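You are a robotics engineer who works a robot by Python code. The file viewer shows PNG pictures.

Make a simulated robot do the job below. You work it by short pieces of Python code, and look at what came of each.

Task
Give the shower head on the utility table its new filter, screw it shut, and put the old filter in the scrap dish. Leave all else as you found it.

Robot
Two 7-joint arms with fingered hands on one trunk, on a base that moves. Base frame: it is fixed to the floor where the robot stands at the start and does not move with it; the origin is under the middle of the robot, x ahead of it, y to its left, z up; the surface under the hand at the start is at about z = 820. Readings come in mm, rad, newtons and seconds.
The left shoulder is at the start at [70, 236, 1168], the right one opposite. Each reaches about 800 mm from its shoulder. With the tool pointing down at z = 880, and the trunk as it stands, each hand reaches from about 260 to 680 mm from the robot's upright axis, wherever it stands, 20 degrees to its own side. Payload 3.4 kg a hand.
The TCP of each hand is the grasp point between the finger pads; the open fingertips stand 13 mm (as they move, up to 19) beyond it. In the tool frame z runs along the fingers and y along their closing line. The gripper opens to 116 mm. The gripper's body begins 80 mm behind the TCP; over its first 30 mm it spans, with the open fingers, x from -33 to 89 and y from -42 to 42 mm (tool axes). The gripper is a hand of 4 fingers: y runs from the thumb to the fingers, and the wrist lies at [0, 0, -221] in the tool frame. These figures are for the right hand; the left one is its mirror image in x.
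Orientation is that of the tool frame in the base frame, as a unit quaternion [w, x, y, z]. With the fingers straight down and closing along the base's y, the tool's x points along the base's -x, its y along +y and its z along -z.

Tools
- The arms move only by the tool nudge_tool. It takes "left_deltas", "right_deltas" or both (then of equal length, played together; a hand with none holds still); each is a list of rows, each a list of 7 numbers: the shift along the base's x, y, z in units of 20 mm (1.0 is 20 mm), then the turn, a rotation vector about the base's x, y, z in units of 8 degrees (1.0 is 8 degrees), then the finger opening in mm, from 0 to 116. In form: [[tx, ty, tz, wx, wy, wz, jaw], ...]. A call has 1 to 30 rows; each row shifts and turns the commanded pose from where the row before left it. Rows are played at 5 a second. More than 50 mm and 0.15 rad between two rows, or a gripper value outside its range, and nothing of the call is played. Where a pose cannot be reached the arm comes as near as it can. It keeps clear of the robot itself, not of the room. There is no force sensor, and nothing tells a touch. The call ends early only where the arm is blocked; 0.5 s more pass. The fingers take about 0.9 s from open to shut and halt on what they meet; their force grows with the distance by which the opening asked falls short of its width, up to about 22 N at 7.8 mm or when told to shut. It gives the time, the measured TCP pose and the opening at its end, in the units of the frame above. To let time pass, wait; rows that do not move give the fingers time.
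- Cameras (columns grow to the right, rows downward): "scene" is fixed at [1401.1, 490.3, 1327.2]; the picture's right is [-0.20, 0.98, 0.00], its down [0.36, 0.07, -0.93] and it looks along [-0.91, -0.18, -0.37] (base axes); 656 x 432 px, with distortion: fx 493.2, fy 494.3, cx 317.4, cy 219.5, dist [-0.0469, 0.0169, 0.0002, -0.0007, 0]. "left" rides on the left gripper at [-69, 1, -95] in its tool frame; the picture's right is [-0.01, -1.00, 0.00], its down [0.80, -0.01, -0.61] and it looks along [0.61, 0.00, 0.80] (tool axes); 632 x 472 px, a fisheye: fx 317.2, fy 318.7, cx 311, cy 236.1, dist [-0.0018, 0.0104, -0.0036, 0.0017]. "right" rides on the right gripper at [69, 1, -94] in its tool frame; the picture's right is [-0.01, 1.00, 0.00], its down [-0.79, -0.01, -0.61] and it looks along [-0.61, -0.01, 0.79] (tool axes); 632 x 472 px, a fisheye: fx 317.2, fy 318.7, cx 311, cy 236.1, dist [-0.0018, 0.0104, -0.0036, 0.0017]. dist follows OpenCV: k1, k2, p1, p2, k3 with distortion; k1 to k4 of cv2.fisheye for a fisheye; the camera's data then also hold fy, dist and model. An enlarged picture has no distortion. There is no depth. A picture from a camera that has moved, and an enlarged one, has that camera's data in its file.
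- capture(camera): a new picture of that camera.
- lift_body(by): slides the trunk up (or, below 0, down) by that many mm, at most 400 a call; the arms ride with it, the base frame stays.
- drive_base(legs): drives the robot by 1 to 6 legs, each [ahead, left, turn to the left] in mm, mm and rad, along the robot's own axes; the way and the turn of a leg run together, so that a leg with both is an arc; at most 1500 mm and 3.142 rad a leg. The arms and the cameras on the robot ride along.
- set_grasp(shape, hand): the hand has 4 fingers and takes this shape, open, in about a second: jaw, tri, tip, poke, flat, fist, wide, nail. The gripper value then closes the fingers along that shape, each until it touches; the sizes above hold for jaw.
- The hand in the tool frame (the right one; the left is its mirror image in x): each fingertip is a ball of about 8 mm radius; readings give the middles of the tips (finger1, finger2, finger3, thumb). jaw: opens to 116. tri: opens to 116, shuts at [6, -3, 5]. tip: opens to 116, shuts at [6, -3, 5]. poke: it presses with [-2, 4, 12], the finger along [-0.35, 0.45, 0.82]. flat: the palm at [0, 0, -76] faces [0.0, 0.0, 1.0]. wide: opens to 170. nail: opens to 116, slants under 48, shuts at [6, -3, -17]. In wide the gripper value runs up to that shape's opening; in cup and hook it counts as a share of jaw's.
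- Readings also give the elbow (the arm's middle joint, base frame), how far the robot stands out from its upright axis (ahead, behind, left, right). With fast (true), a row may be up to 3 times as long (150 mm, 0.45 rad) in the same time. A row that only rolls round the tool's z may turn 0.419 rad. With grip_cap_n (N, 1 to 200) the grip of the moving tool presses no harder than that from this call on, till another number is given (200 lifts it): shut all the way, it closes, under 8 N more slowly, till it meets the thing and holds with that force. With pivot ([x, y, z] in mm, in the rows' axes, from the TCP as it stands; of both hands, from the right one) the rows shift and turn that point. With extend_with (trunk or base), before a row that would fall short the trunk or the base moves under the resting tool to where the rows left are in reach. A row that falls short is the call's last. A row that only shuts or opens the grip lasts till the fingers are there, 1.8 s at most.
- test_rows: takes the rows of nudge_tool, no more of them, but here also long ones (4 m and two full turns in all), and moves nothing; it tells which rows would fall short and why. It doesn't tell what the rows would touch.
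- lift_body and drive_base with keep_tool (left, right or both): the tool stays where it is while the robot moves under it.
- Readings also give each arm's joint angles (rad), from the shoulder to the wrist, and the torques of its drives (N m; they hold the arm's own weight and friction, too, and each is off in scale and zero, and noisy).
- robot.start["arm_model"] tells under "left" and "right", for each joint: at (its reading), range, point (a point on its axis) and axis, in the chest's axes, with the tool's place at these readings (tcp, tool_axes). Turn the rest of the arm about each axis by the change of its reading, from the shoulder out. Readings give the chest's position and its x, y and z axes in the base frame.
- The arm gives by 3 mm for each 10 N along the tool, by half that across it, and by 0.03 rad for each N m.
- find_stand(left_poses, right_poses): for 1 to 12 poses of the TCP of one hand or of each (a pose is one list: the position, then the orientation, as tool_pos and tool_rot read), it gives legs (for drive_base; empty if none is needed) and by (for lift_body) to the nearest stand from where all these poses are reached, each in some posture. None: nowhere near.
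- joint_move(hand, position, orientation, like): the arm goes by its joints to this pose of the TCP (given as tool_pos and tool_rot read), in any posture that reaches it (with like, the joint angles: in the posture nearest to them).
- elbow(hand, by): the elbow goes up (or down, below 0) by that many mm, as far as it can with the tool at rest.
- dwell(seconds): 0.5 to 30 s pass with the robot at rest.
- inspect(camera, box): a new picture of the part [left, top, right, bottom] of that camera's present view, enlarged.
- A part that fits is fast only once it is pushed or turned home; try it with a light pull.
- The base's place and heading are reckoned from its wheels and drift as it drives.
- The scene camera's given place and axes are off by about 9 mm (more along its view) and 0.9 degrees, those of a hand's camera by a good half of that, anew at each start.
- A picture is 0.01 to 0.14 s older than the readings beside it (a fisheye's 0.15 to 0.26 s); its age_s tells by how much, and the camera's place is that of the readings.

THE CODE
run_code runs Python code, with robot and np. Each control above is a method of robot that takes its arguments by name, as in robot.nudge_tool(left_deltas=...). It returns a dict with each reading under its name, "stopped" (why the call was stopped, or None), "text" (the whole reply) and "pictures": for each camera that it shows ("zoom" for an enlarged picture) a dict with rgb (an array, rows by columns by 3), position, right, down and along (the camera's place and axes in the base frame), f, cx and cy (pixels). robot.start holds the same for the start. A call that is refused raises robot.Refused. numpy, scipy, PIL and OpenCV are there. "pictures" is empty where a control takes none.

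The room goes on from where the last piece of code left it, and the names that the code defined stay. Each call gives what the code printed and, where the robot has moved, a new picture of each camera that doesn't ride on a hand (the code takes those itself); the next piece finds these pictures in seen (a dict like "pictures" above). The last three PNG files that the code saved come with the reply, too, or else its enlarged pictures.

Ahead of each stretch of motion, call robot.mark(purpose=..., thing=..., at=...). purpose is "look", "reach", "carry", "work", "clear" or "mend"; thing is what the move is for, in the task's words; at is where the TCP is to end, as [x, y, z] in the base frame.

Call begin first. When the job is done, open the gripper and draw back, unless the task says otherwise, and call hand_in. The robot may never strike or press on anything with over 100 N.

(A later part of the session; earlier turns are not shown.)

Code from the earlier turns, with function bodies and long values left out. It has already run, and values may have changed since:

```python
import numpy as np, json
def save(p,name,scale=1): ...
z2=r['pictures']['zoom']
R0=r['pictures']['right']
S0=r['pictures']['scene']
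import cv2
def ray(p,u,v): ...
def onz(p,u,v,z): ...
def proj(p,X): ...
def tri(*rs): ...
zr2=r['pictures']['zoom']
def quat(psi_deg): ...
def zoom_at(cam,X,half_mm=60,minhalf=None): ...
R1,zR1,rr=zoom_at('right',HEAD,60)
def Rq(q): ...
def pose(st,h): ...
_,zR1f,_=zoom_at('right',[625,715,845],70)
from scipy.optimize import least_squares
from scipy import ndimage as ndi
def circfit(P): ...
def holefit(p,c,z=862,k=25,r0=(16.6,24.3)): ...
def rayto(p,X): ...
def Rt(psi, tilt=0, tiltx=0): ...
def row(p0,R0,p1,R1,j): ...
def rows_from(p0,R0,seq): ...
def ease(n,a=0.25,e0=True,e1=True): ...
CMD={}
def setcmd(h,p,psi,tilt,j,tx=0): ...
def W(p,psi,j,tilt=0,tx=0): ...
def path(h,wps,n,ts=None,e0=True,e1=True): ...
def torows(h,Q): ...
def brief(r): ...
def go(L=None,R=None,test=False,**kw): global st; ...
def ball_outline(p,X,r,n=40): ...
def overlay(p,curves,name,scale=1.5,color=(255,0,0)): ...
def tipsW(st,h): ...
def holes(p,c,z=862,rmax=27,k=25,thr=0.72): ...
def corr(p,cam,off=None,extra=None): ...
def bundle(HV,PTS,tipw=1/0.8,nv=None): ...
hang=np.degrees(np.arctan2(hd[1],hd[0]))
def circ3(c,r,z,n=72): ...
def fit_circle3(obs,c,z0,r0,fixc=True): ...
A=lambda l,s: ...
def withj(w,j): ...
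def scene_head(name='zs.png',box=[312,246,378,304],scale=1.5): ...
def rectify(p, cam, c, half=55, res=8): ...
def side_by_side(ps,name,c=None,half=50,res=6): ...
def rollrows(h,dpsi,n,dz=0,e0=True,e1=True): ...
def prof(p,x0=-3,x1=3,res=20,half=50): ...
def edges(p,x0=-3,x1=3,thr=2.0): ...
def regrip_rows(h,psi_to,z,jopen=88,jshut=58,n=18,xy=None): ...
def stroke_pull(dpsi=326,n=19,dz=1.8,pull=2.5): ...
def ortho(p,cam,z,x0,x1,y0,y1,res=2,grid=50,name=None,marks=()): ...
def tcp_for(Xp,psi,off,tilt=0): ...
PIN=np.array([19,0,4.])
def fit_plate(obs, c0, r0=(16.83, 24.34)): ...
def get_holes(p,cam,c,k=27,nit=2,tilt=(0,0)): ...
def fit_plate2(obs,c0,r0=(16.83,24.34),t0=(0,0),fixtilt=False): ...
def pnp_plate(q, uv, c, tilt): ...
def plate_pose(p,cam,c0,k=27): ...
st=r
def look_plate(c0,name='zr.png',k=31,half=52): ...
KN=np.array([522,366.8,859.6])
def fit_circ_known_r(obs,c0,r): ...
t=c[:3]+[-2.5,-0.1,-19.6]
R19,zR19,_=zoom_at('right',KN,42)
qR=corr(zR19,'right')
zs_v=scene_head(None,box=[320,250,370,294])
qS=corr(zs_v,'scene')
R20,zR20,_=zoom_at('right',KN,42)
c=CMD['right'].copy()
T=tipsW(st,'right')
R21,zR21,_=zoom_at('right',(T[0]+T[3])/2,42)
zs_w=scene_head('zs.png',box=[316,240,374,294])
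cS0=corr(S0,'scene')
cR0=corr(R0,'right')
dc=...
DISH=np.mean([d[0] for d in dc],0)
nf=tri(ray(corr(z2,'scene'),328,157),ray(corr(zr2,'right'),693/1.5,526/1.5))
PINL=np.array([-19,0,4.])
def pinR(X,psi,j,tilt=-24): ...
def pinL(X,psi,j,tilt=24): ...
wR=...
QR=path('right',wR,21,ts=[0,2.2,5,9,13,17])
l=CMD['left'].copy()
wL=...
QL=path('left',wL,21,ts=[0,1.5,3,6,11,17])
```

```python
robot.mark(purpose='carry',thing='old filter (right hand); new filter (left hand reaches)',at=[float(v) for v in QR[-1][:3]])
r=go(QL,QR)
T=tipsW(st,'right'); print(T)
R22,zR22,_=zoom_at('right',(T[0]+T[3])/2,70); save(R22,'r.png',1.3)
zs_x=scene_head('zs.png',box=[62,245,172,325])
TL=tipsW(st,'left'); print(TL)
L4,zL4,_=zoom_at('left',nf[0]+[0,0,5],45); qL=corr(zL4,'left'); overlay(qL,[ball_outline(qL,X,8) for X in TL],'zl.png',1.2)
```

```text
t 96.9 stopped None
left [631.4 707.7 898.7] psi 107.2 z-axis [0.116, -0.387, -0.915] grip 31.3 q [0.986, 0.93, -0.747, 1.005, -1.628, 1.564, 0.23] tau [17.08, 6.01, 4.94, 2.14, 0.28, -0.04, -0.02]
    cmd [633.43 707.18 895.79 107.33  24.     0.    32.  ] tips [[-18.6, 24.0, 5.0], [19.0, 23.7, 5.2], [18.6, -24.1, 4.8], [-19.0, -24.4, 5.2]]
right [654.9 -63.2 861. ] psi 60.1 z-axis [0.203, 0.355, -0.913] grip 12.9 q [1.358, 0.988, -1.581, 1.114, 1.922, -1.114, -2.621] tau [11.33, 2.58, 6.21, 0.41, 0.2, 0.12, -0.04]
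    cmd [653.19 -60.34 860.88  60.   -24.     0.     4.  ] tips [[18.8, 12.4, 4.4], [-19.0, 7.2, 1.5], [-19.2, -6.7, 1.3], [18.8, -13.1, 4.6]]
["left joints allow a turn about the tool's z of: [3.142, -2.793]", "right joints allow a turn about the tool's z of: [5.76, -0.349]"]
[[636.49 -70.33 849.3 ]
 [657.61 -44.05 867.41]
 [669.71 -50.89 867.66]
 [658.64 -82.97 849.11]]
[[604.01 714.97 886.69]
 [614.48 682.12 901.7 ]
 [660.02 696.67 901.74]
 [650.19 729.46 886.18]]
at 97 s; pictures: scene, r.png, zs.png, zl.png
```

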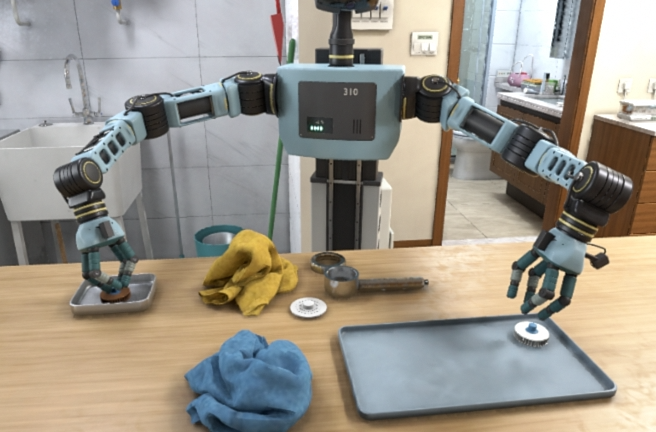

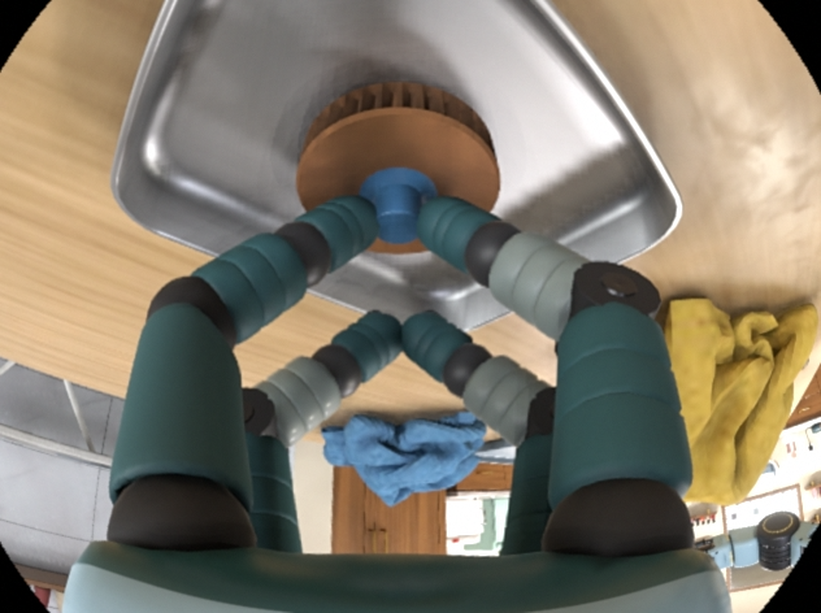

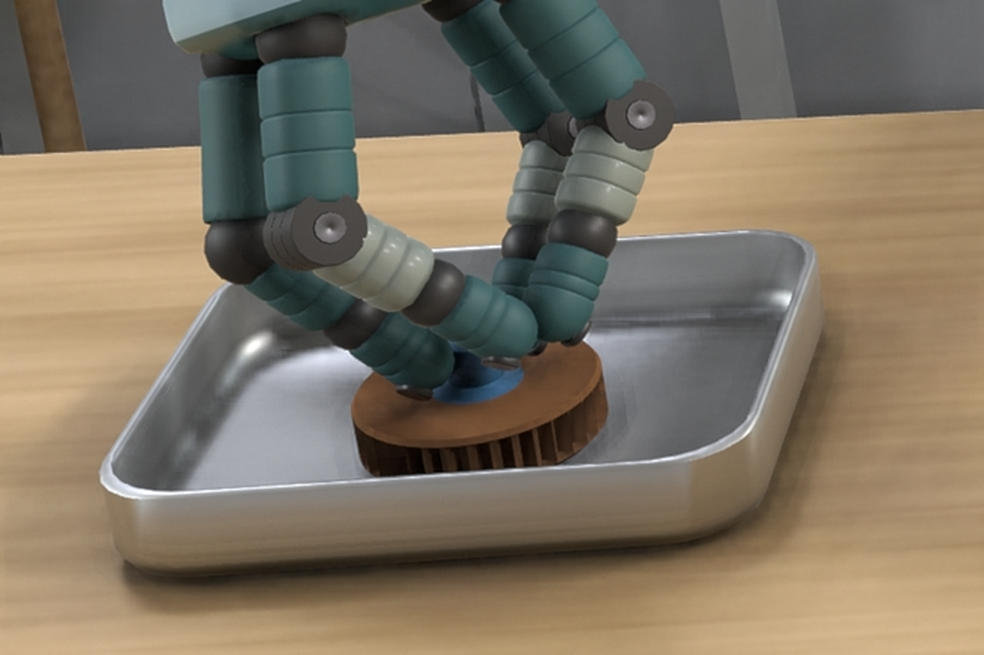

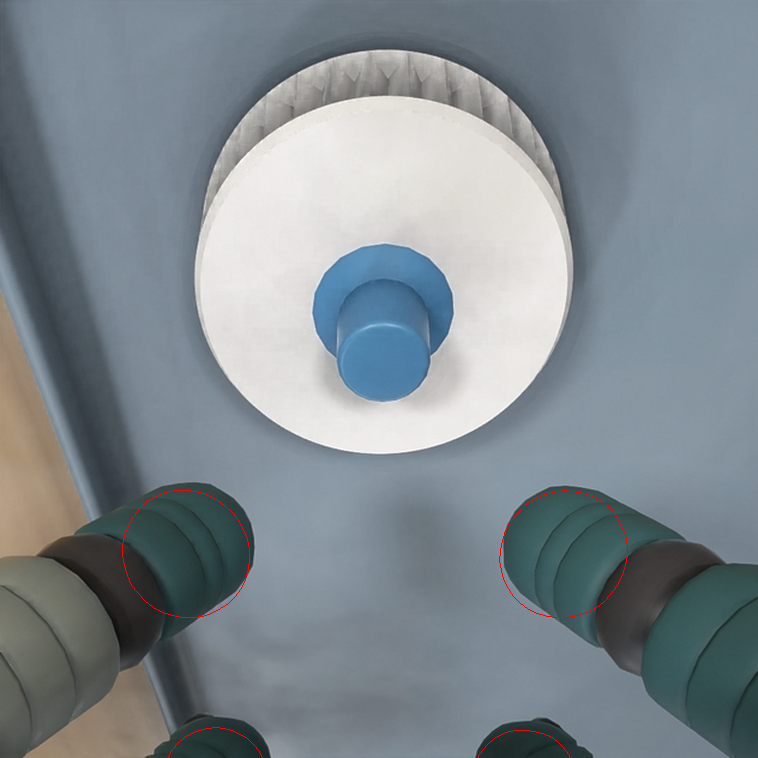

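```python
qS=corr(zs_w,'scene')
a=onz(qS,281/1.5,298/1.5,881.5); b=onz(qS,625/1.5,304/1.5,881.5); print('old filter dia',np.linalg.norm(a-b),(a+b)/2)
zs_y=scene_head(None,box=[500,295,564,352]); qS=corr(zs_y,'scene'); overlay(qS,[ball_outline(qS,X,8) for X in TL],'zs.png',1.5)
def contour_pts(mask):
    cs,_=cv2.findContours(mask.astype(np.uint8),cv2.RETR_EXTERNAL,cv2.CHAIN_APPROX_NONE); return max(cs,key=len)[:,0,:].astype(float)
def white_outline(p,c,thr=190):
    im=p['rgb'].astype(int); m=(im.min(2)>thr)
    m=ndi.binary_opening(m,iterations=2); m=ndi.binary_fill_holes(m); lab,n=ndi.label(m); uv=proj(p,c)[0]
    return contour_pts(lab==lab[int(uv[1]),int(uv[0])])
top=A([(384,96),(195,280),(573,278),(384,454),(250,150),(520,150),(245,405),(522,405)],1.2)
for r_ in (28,28.5): print(fit_circ_known_r([(qL,top)],[629,722,840],r_))
print('flange',fit_circ_known_r([(qL,A([(384,243),(313,315),(454,315),(335,262),(435,264)],1.2))],[629,722,840],11.3))
for z in (850,852,854): print(onz(qL,384/1.2,362/1.2,z))
print('pinch',(TL[0]+TL[3])/2)
```

```text
old filter dia 57.685445286443326 [520.6  366.62 881.5 ]
(array([627.06, 726.6 , 842.88]), array([ 0.18, -0.27, -0.41, -0.61,  0.16, -0.18,  0.32,  0.77]))
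(array([627.55, 725.23, 840.76]), array([ 0.18, -0.28, -0.42, -0.62,  0.17, -0.19,  0.33,  0.78]))
flange (array([629.13, 720.7 , 834.3 ]), array([ 0.07, -0.02,  0.04, -0.  , -0.1 ]))
[628.16 723.51 850.  ]
[627.64 724.94 852.  ]
[627.13 726.37 854.  ]
pinch [627.1  722.22 886.44]
at 97 s; pictures: zs.png
```

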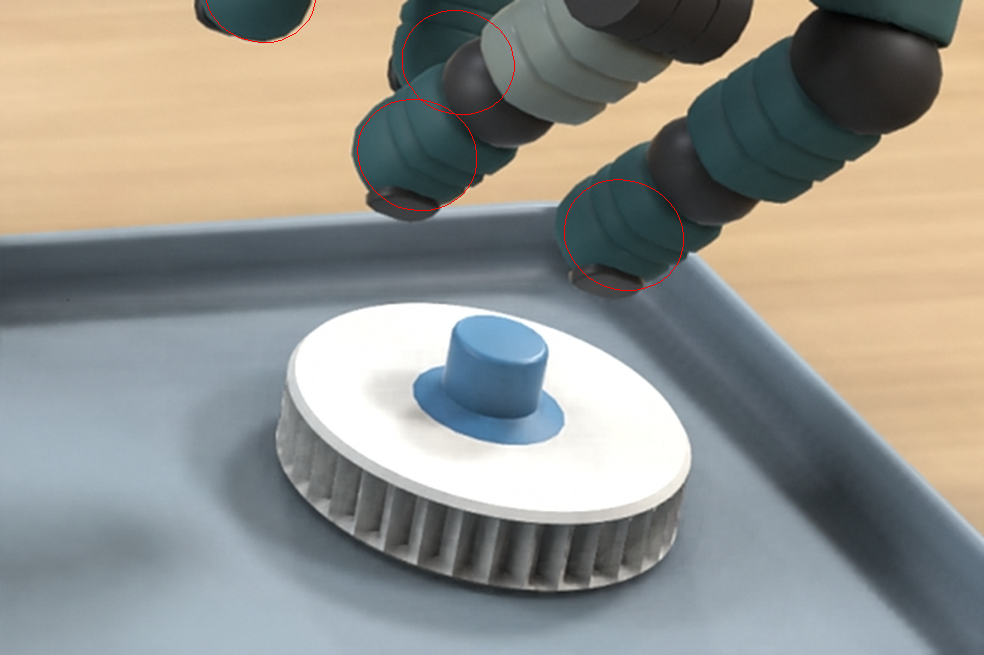

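```python
print(tri(ray(qL,384/1.2,362/1.2),ray(qS,499/1.5,340/1.5)))
k2=tri(ray(qL,384/1.2,(362+4)/1.2),ray(qS,507/1.5,339/1.5)); print(k2)
print('flange',tri(ray(qL,384/1.2,(310+4)/1.2),ray(qS,497/1.5,404/1.5)))
print(fit_circ_known_r([(qL,top)],[629,722,840],28.85))
print(pose(st,'left')[0]-CMD['left'][:3])
```

```text
(array([627.35, 722.95, 851.22]), [1.33248557024732, 1.3324855702470046])
(array([627.56, 723.51, 852.06]), [0.7862537463475799, 0.7862537463475082])
flange (array([627.56, 723.82, 840.41]), [0.7484708397708351, 0.7484708397709411])
(array([627.9 , 724.27, 839.27]), array([ 0.18, -0.28, -0.43, -0.63,  0.17, -0.19,  0.33,  0.79]))
[-2.03  0.52  2.91]
at 97 s; pictures: none, as the robot has not moved
```

```python
l=CMD['left'].copy(); tl=l[:3]+[0.7,1.5,-37.2]
QL=path('left',[W(tl,hang,25,24)],11)
c=CMD['right'].copy()
QR=[]
for dz,j in ((-2.5,4),(-4.5,4),(-5.5,4),(-5.5,14),(-5,24),(-3,30),(4,32),(16,36),(32,42),(46,48),(54,52)):
    w=c.copy(); w[2]+=dz; w[6]=j; QR.append(w)
robot.mark(purpose='reach',thing='new filter (left hand); old filter set down in the scrap dish (right hand)',at=[float(v) for v in tl])
r=go(QL,np.array(QR))
TL=tipsW(st,'left'); print(TL)
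L5,zL5,_=zoom_at('left',[627.7,723.9,849],42); qL=corr(zL5,'left'); overlay(qL,[ball_outline(qL,X,8) for X in TL],'zl.png',1.2)
zs_z=scene_head(None,box=[504,300,564,352]); qS=corr(zs_z,'scene'); overlay(qS,[ball_outline(qS,X,8) for X in TL],'zs.png',1.5)
scene_head('zs2.png',box=[62,245,172,325],scale=1.0)
```

```text
t 99.8 stopped None
left [632.4 709.3 862. ] psi 107.2 z-axis [0.116, -0.387, -0.915] grip 25.4 q [0.946, 0.895, -0.761, 0.944, -1.635, 1.497, 0.18] tau [15.76, 7.28, 4.67, 2.36, 0.24, -0.06, 0.0]
    cmd [634.13 708.68 858.59 107.33  24.     0.    25.  ] tips [[-19.2, 21.3, 3.7], [19.5, 21.3, 5.2], [18.8, -20.9, 4.4], [-19.1, -21.0, 5.1]]
right [653.7 -63.5 917.5] psi 60.2 z-axis [0.203, 0.353, -0.913] grip 51.0 q [1.445, 1.031, -1.532, 1.183, 1.881, -1.227, -2.546] tau [11.56, 1.91, 6.55, 0.1, 0.18, 0.12, 0.02]
    cmd [653.19 -60.34 914.88  60.   -24.     0.    52.  ] tips [[19.4, 34.4, 5.4], [-18.1, 32.6, 4.2], [-19.1, -34.2, 4.4], [18.8, -35.0, 5.1]]
["left joints allow a turn about the tool's z of: [3.142, -2.793]", "right joints allow a turn about the tool's z of: [5.585, -0.349]"]
[[607.28 718.39 850.93]
 [617.91 683.99 865.19]
 [657.96 697.31 865.5 ]
 [647.9  730.19 849.55]]
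at 100 s; pictures: scene, zl.png, zs.png, zs2.png
```

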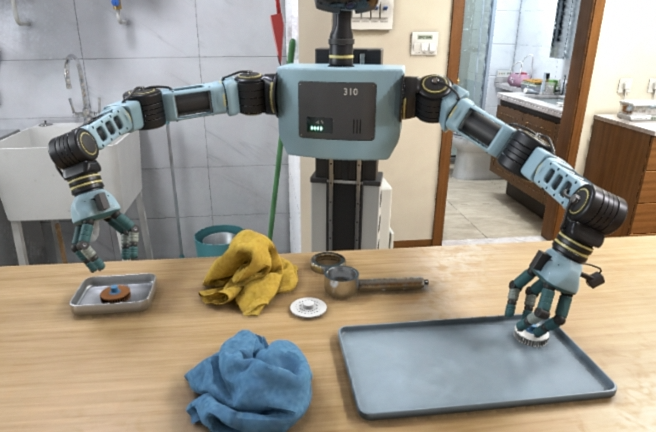

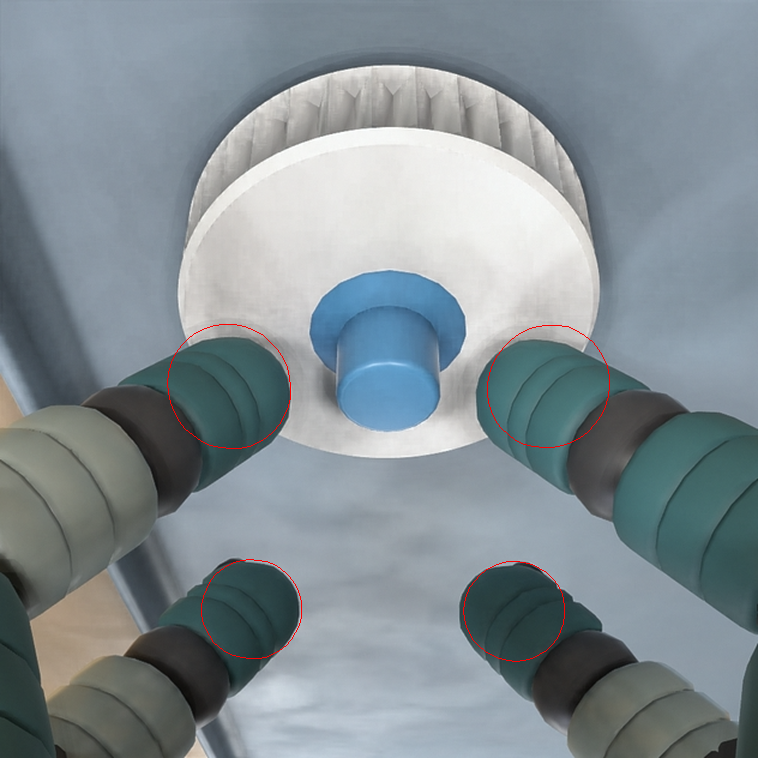

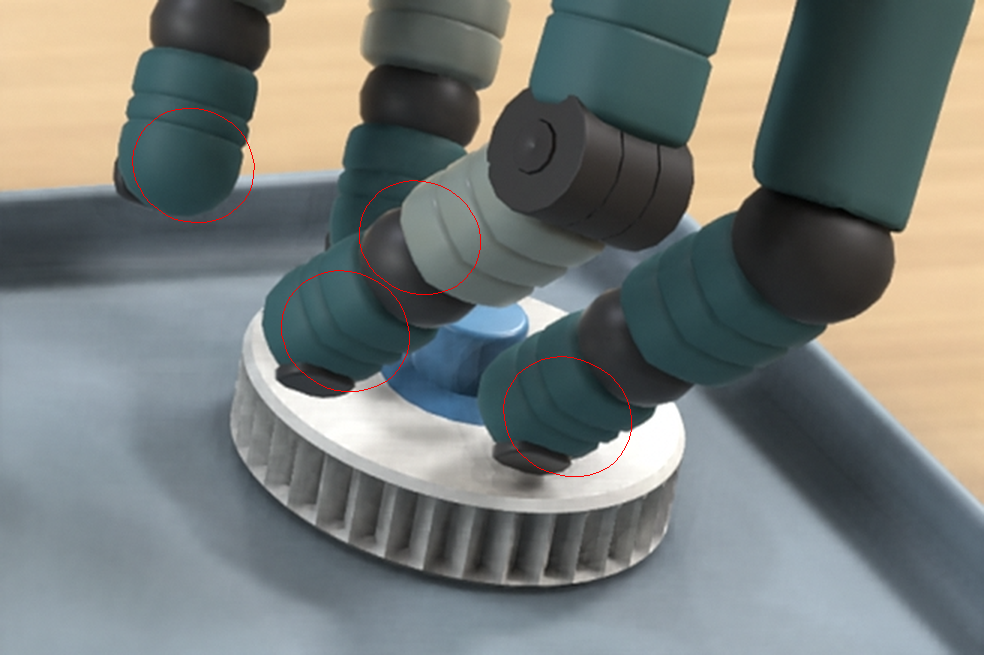

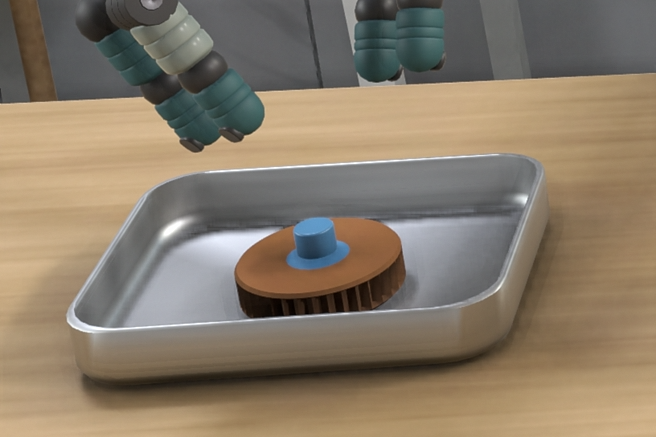

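```python
l=CMD['left'].copy(); l[:3]+=[0,0.6,-1.5]
r=go(np.array([withj(l,j) for j in (22,20,15,9,4)]),None,grip_cap_n=7)
TL=tipsW(st,'left'); print(TL)
L6,zL6,_=zoom_at('left',(TL[0]+TL[3])/2,42); save(zL6,'zl0.png',1.2)
robot.mark(purpose='carry',thing='new filter',at=[527,352,872])
l=CMD['left'].copy(); l[2]+=26
r=go(path('left',[l],5),None)
TL=tipsW(st,'left'); print(TL)
L7,zL7,_=zoom_at('left',(TL[0]+TL[3])/2,42); save(zL7,'zl.png',1.2)
zs_bowl2=scene_head('zs.png',box=[316,252,368,302])
```

```text
t 101.7 stopped None
left [632.4 709.1 859.9] psi 107.1 z-axis [0.118, -0.387, -0.915] grip 12.7 q [0.946, 0.894, -0.761, 0.937, -1.635, 1.496, 0.175] tau [14.99, 6.94, 3.99, 2.17, 0.21, 0.04, -0.01]
    cmd [634.13 709.28 857.09 107.33  24.     0.     4.  ] tips [[-18.4, 13.0, 2.7], [19.3, 6.7, 1.5], [18.7, -6.6, 2.5], [-18.0, -13.4, 3.8]]
right [653.6 -63.7 917.4] psi 60.2 z-axis [0.203, 0.353, -0.913] grip 51.0 q [1.445, 1.031, -1.532, 1.183, 1.881, -1.227, -2.548] tau [11.58, 1.42, 6.58, -0.05, 0.17, 0.13, 0.03]
    cmd [653.19 -60.34 914.88  60.   -24.     0.    52.  ] tips [[19.4, 34.4, 5.4], [-18.1, 32.6, 4.2], [-19.1, -34.2, 4.4], [18.8, -35.0, 5.1]]
["left joints allow a turn about the tool's z of: [3.142, -2.793]"]
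[[615.34 720.31 850.  ]
 [631.38 689.68 866.34]
 [644.04 693.73 865.17]
 [640.81 727.31 849.14]]
t 103.1 stopped None
left [632.6 707.6 884.9] psi 107.1 z-axis [0.118, -0.387, -0.915] grip 12.8 q [0.974, 0.92, -0.756, 0.984, -1.628, 1.539, 0.213] tau [17.25, 7.02, 5.02, 2.2, 0.32, 0.02, -0.02]
    cmd [634.13 709.28 883.09 107.33  24.     0.     4.  ] tips [[-18.4, 13.1, 3.4], [19.3, 6.7, 1.5], [18.7, -6.6, 2.5], [-18.0, -13.4, 3.8]]
right [653.7 -63.5 917.4] psi 60.2 z-axis [0.203, 0.353, -0.913] grip 51.0 q [1.445, 1.031, -1.532, 1.183, 1.881, -1.227, -2.546] tau [11.47, 1.02, 6.79, -0.02, 0.16, 0.11, 0.01]
    cmd [653.19 -60.34 914.88  60.   -24.     0.    52.  ] tips [[19.4, 34.4, 5.4], [-18.1, 32.6, 4.2], [-19.1, -34.2, 4.4], [18.8, -35.0, 5.1]]
["left joints allow a turn about the tool's z of: [3.142, -2.793]"]
[[615.52 718.51 874.36]
 [631.58 688.18 891.34]
 [644.24 692.23 890.17]
 [641.01 725.81 874.14]]
at 103 s; pictures: scene, zl0.png, zl.png, zs.png
```

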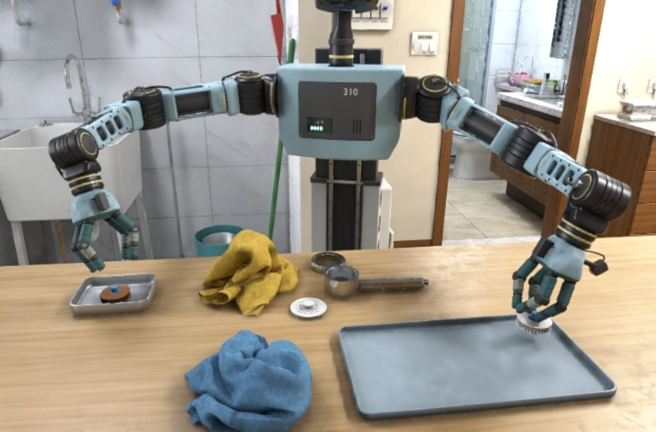

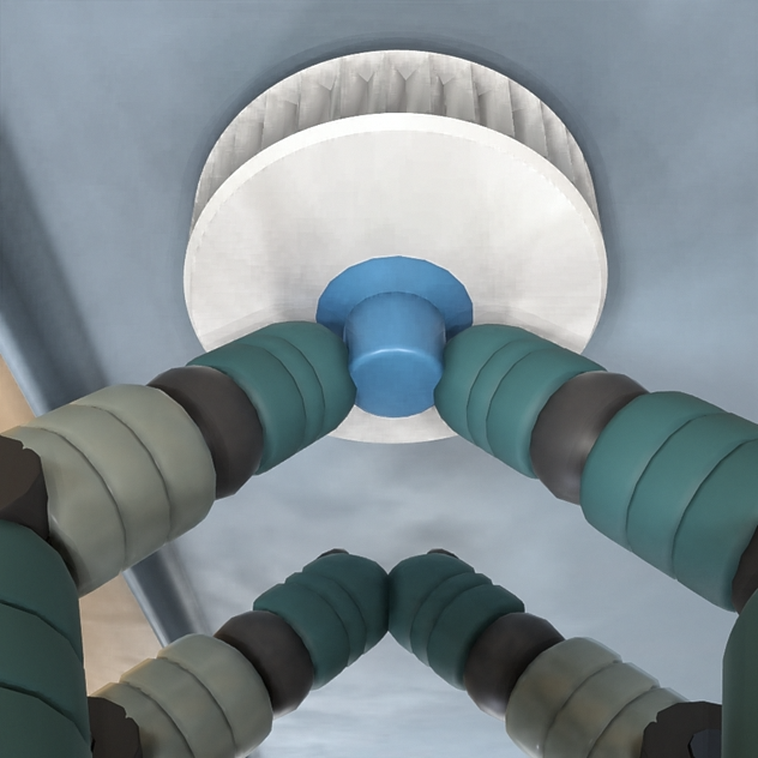

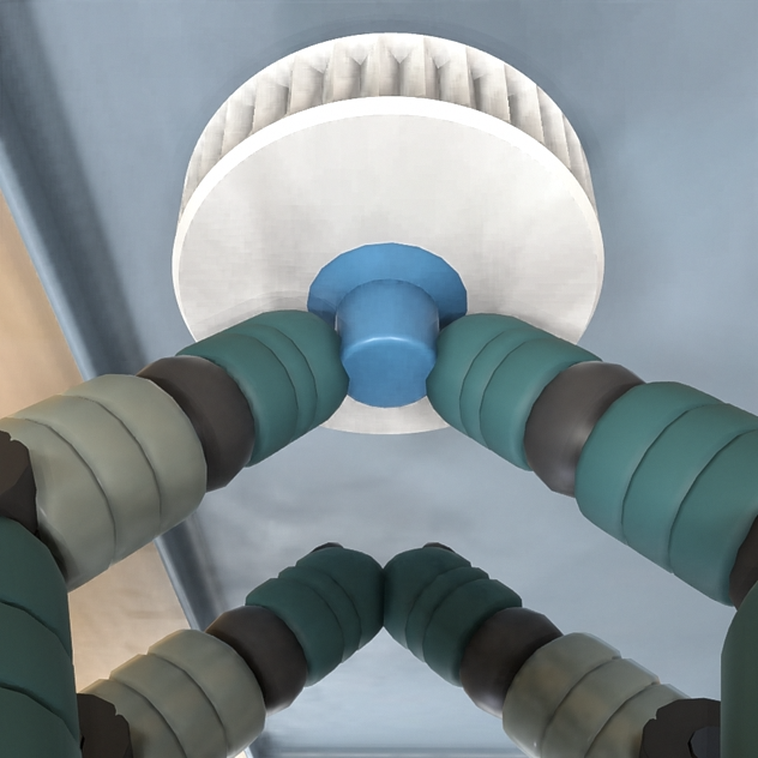

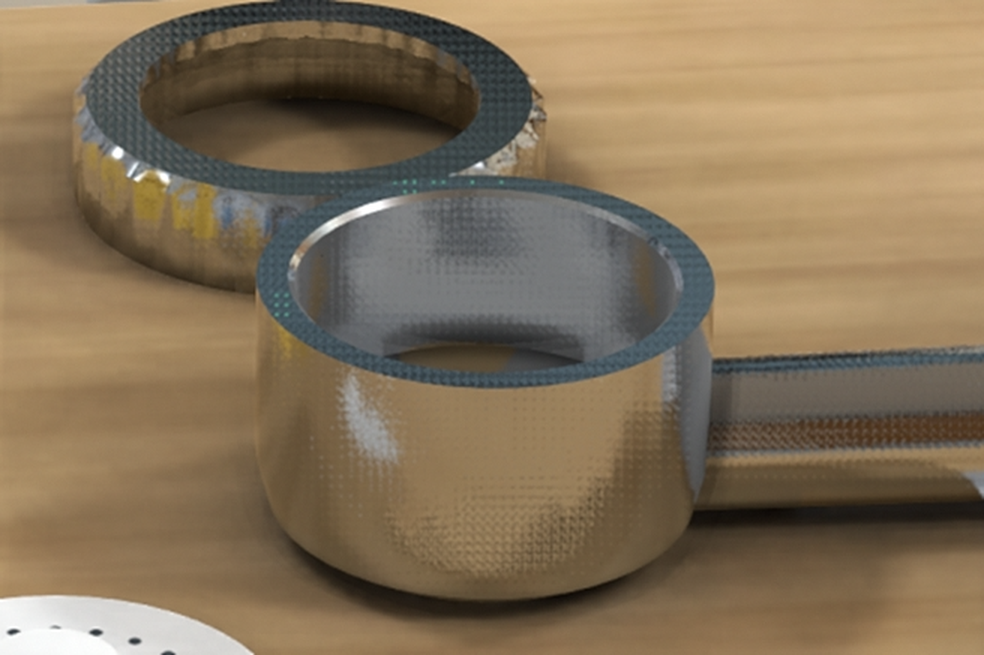

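```python
qS=corr(zs_bowl2,'scene'); rimS=A([(257,282),(715,288),(486,388),(486,176),(330,360),(640,363),(640,206)],1.5)
P=np.array([onz(qS,u,v,862.3) for u,v in rimS]); print('bowl by scene',circfit(P))
BOWL=np.array([523.0,367.3,862.8])
wL=[pinL([612,670,897],hang,4),pinL([560,490,912],hang,4),pinL([527,385,904],hang,4),pinL([BOWL[0]+1,BOWL[1]+1,891],hang,4)]
QL=path('left',wL,17,ts=[0,2.3,7.5,11.5,15])
wR=[W([648,-20,955],70,60,-19),W([630,110,985],90,70,-9),W([616,205,970],104,76,-2)]
QR=path('right',wR,17,ts=[0,3,8,13])
go(QL,QR,test=True)
r=go(QL,QR)
TL=tipsW(st,'left'); print(TL)
L8,zL8,_=zoom_at('left',(TL[0]+TL[3])/2-[0,0,18],48); save(zL8,'zl.png',1.2)
R23,zR23,_=zoom_at('right',BOWL+[0,0,8],55); save(zR23,'zr.png',1.2)
zs_1=scene_head('zs.png',box=[316,246,370,296])
```

```text
bowl by scene (array([520.89, 366.29]), np.float64(35.897656889145416), array([-0.24,  0.14, -0.28, -0.2 ,  0.57, -0.24,  0.24]))
left_deltas 17 max step mm 39.9 rad 0.0
right_deltas 17 max step mm 26.9 rad 0.074
every row is in reach
left fingertips at the last pose, as now bent (base frame): [[510.0, 363.0, 893.0], [527.0, 333.0, 910.0], [539.0, 337.0, 910.0], [535.0, 370.0, 893.0]]
right fingertips at the last pose, as now bent (base frame): [[587.0, 176.0, 965.0], [578.0, 214.0, 967.0], [643.0, 230.0, 967.0], [653.0, 193.0, 965.0]]
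t 107.0 stopped None
left [527.5 351.9 904. ] psi 107.2 z-axis [0.121, -0.393, -0.912] grip 11.6 q [0.885, 0.654, -0.981, 1.936, -1.95, 1.442, 1.363] tau [14.39, 0.43, 5.72, 2.11, 0.02, -0.3, -0.05]
    cmd [528.69 353.28 902.38 107.33  24.     0.     4.  ] tips [[-18.4, 13.1, 3.4], [19.3, 6.7, 1.5], [18.7, -6.6, 2.5], [-17.8, -12.5, 2.3]]
right [614.6 203.  971.5] psi 104.1 z-axis [-0.011, 0.031, -0.999] grip 76.0 q [1.674, 0.41, -1.646, 1.302, 1.698, -1.545, -2.501] tau [14.01, 0.13, 6.72, -0.47, -0.06, -0.03, 0.0]
    cmd [616. 205. 970. 104.  -2.   0.  76.] tips [[18.4, 46.1, 5.3], [-19.1, 47.0, 5.2], [-18.4, -46.9, 5.4], [19.0, -44.9, 5.3]]
["left joints allow a turn about the tool's z of: [4.363, -2.094]", "right joints allow a turn about the tool's z of: [5.585, -0.349]"]
[[510.43 362.71 893.35]
 [526.49 332.52 910.57]
 [539.16 336.59 909.4 ]
 [534.91 370.19 894.58]]
at 107 s; pictures: scene, zl.png, zr.png, zs.png
```

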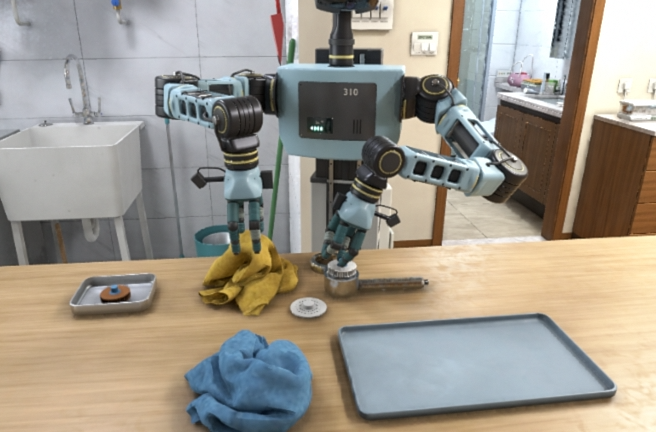

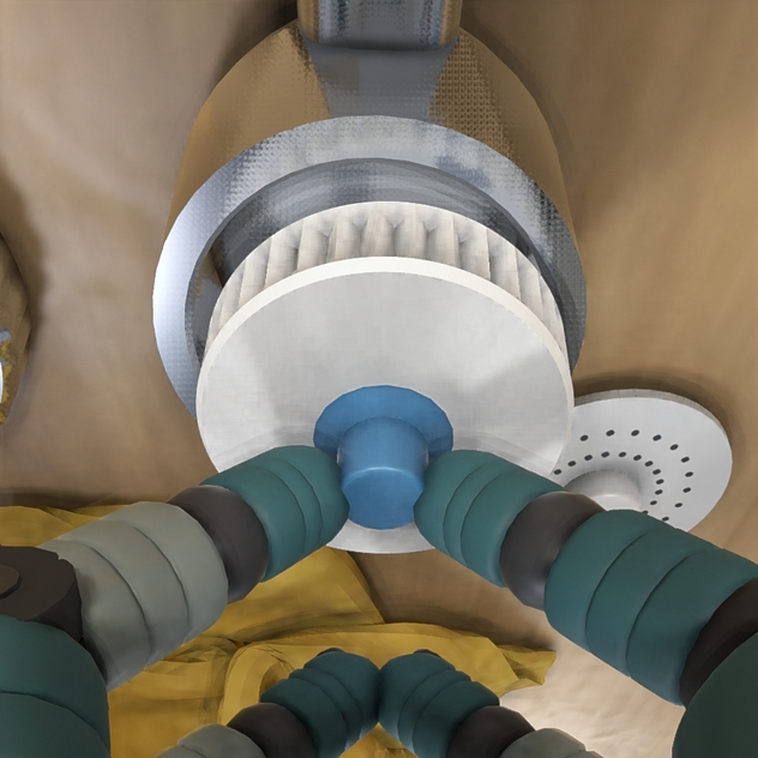

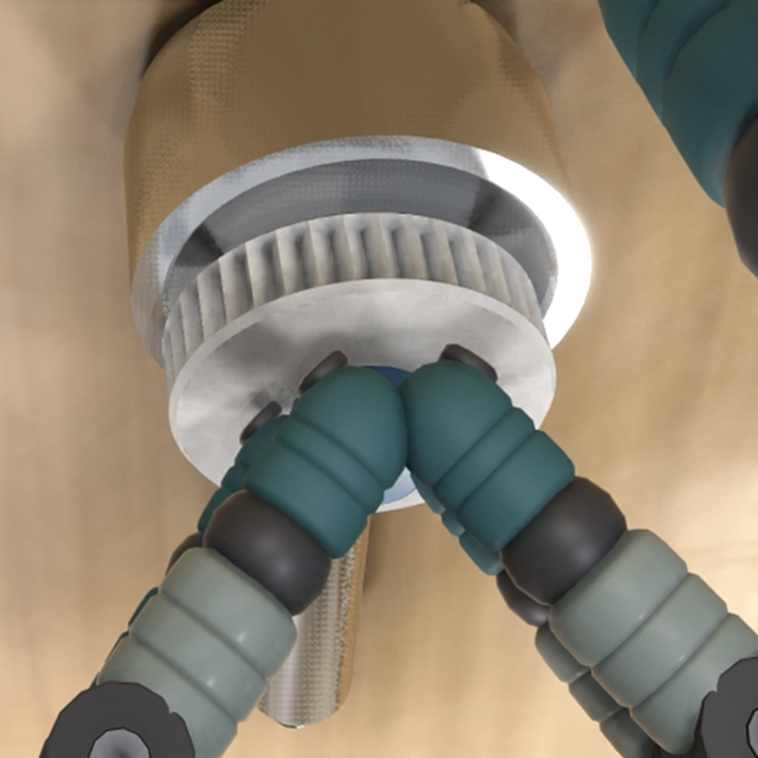

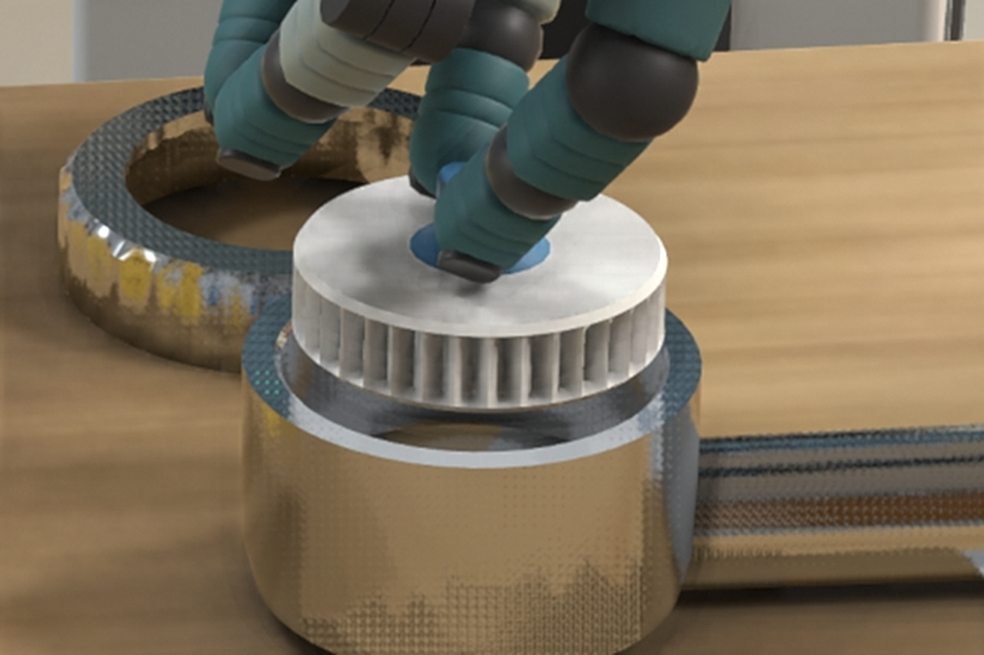

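```python
def register(q,uvs,c,r,free_z=True):
    # shift the camera so that the seen circle lies at c (radius r)
    if free_z: x,e=fit_circ_known_r([(q,uvs)],list(c),r)
    else:
        cc,rr,e=circfit([onz(q,u,v,c[2]) for u,v in uvs]); x=np.r_[cc,c[2]]
    print('  reg',x,np.round(e,2)); q=dict(q); q['position']=q['position']+(np.array(c)-x); return q
BOWL=np.array([521,366.3,862.3])
qL=register(corr(zL8,'left'),A([(370,116),(153,300),(587,305),(230,165),(510,165),(165,380)],1.2),BOWL,35.8)
qR=register(corr(zR23,'right'),A([(380,135),(131,300),(591,260),(200,190),(520,165),(570,330)],1.2),BOWL,35.8)
qS=corr(zs_1,'scene')
def fit_disc(obs,x0,r):
    # obs: (q, uvs, height along the axis)
    def res(x):
        n=np.array([x[3],x[4],1.]); n/=np.linalg.norm(n); out=[]
        for q,uvs,h,rr in obs:
            c=x[:3]+h*n
            for u,v in uvs:
                o,d=ray(q,u,v); X=o+d*((c-o)@n)/(d@n); out.append(np.linalg.norm(X-c)-rr)
        return out
    s=least_squares(res,[*x0,0,0],x_scale=[1,1,1,.02,.02],loss='soft_l1',f_scale=0.3); return s.x[:3],np.degrees(s.x[3:]),np.round(s.fun,1)
obs=[(qL,A([(383,201),(270,238),(495,238),(225,290),(543,290)],1.2),0,28.7),(qL,A([(383,257),(196,400),(574,400),(260,298),(510,298)],1.2),11.3,28.85),
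(qR,A([(380,212),(250,240),(500,240),(175,300)],1.2),0,28.7),(qR,A([(380,279),(167,405),(556,375)],1.2),11.3,28.85),
(qS,A([(478,412),(340,378),(620,388)],1.5),0,28.7),(qS,A([(294,250),(667,262),(480,337)],1.5),11.3,28.85)]
fd=fit_disc(obs,[522,367,872],28.8); print(fd, fd[0]-BOWL)
```

```text
reg [520.33 365.23 862.06] [ 0.36 -0.26 -0.07 -0.19 -0.08  0.24]
  reg [520.87 365.82 863.65] [ 0.1  -0.01 -0.12 -0.04 -0.03  0.1 ]
(array([523.09, 367.24, 869.64]), array([-0.03,  1.52]), array([ 0.5,  0.3, -0.2, -0.1, -0.3, -0.3, -0. ,  0.2, -0.4, -0.8,  0.2, -0.4,  1. ,  0. , -0.8,  0.1, -0.1,  0.5,  0.3,  0.7, -0.2,  0.3, -2.4])) [2.09 0.94 7.34]
at 107 s; pictures: none, as the robot has not moved
```

```python
l=CMD['left'].copy(); pin=l[:3]+Rt(*l[3:6]).apply(PINL)
p1=pin+[-2.1,-1.3,-4]; p2=pin+[-2.1,-1.3,-12]
QL=path('left',[pinL(p1,hang,4,22.8),pinL(p2,hang,4,22.8)],6,ts=[0,3,6])
r=go(QL,None)
TL=tipsW(st,'left'); print(TL)
L9,zL9,_=zoom_at('left',(TL[0]+TL[3])/2-[0,0,15],48); save(zL9,'zl.png',1.2)
R24,zR24,_=zoom_at('right',BOWL+[0,0,4],50); save(zR24,'zr.png',1.2)
zs_2=scene_head('zs.png',box=[316,246,370,296])
```

```text
t 108.7 stopped None
left [524.5 350.  891.7] psi 107.3 z-axis [0.115, -0.376, -0.919] grip 11.6 q [0.873, 0.648, -1.004, 1.93, -1.976, 1.438, 1.367] tau [14.52, 0.41, 5.57, 2.25, 0.0, -0.26, -0.01]
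    cmd [526.66 351.76 890.05 107.33  22.8    0.     4.  ] tips [[-19.4, 12.6, 3.5], [19.3, 6.7, 1.5], [18.7, -6.6, 2.5], [-17.8, -12.5, 2.3]]
right [614.5 203.1 971.6] psi 104.1 z-axis [-0.011, 0.031, -0.999] grip 76.1 q [1.674, 0.41, -1.644, 1.302, 1.698, -1.543, -2.501] tau [14.06, 0.5, 6.33, -0.71, -0.08, -0.1, 0.02]
    cmd [616. 205. 970. 104.  -2.   0.  76.] tips [[18.4, 46.1, 5.3], [-19.1, 47.0, 5.2], [-18.4, -46.9, 5.4], [19.0, -44.9, 5.3]]
["left joints allow a turn about the tool's z of: [4.363, -2.094]"]
[[507.56 361.98 880.88]
 [523.55 330.51 897.93]
 [536.2  334.6  896.74]
 [531.84 368.46 882.56]]
at 109 s; pictures: scene, zl.png, zr.png, zs.png
```

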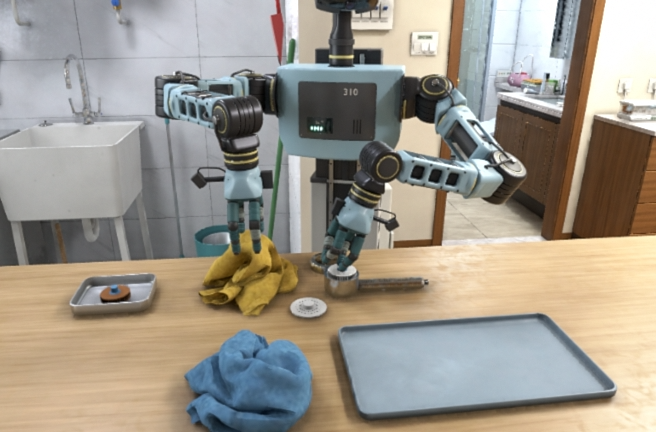

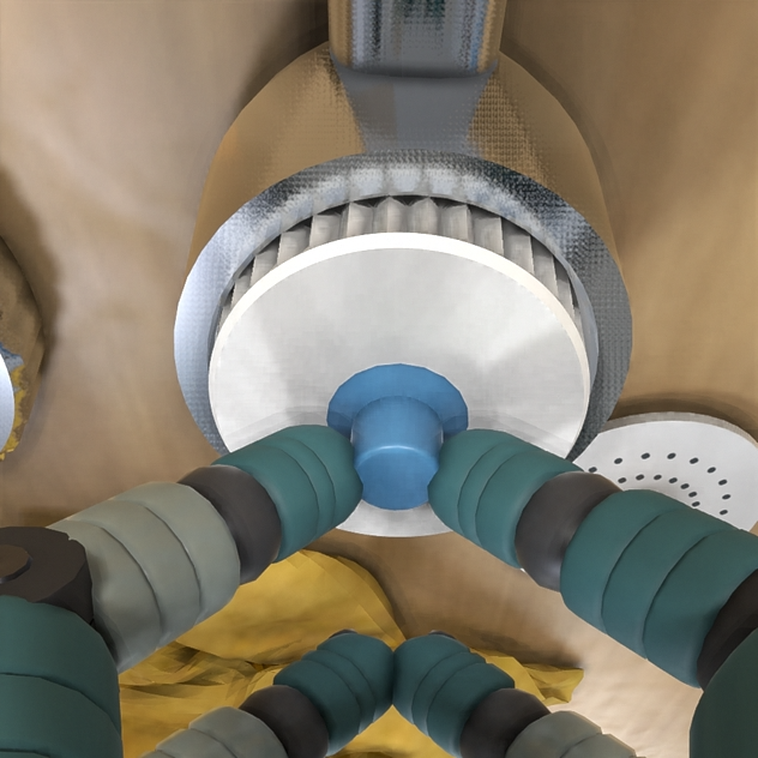

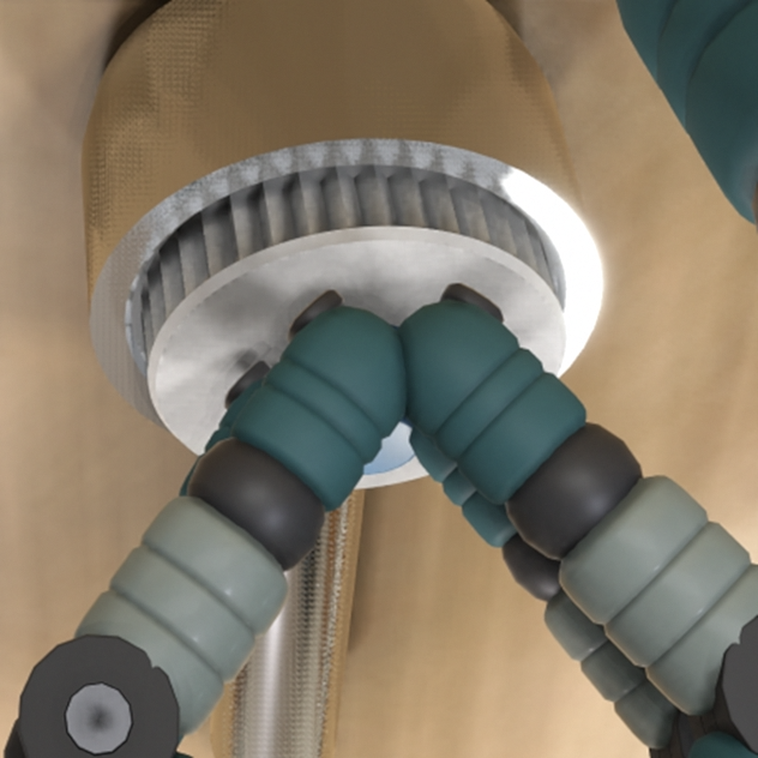

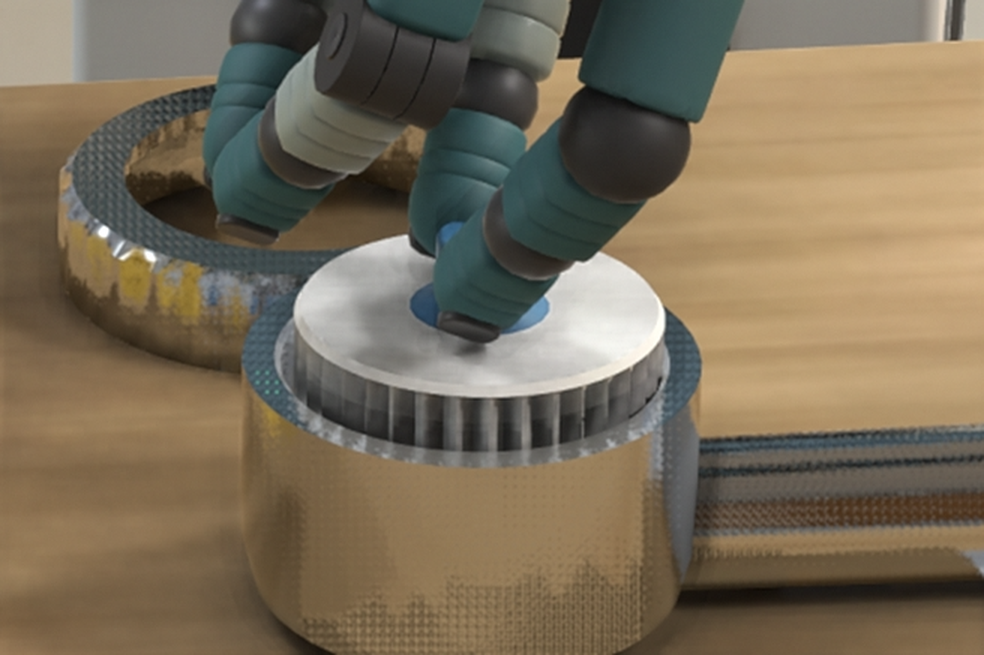

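```python
l=CMD['left'].copy(); t=l.copy(); t[:3]+=[0.4,-0.8,-24.0]
QL=path('left',[t],7)
QL=np.vstack([QL,[t]])
r=go(QL,None)
TL=tipsW(st,'left'); print(TL)
L10,zL10,_=zoom_at('left',(TL[0]+TL[3])/2-[0,0,5],45); save(zL10,'zl.png',1.2)
R25,zR25,_=zoom_at('right',BOWL,50); save(zR25,'zr.png',1.2)
zs_3=scene_head('zs.png',box=[316,246,370,296])
```

```text
t 110.3 stopped None
left [525.4 350.4 869.6] psi 107.3 z-axis [0.113, -0.375, -0.92] grip 11.7 q [0.841, 0.644, -1.026, 1.899, -2.007, 1.391, 1.342] tau [10.93, 3.68, 3.55, 1.13, -0.29, 0.3, -0.11]
    cmd [527.06 350.96 866.05 107.33  22.8    0.     4.  ] tips [[-19.4, 12.6, 3.5], [19.3, 6.7, 1.5], [18.7, -6.6, 2.5], [-18.1, -12.6, 3.9]]
right [614.6 202.3 971.3] psi 104.1 z-axis [-0.01, 0.033, -0.999] grip 76.1 q [1.674, 0.41, -1.646, 1.302, 1.698, -1.543, -2.501] tau [13.23, 0.03, 6.76, -0.79, -0.1, 0.03, -0.03]
    cmd [616. 205. 970. 104.  -2.   0.  76.] tips [[18.4, 46.1, 5.3], [-19.1, 47.0, 5.2], [-18.4, -46.9, 5.4], [19.0, -44.9, 5.3]]
["left joints allow a turn about the tool's z of: [4.363, -2.269]"]
[[508.45 362.4  858.82]
 [524.45 330.9  875.81]
 [537.11 334.99 874.61]
 [532.92 368.57 858.88]]
at 110 s; pictures: scene, zl.png, zr.png, zs.png
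```

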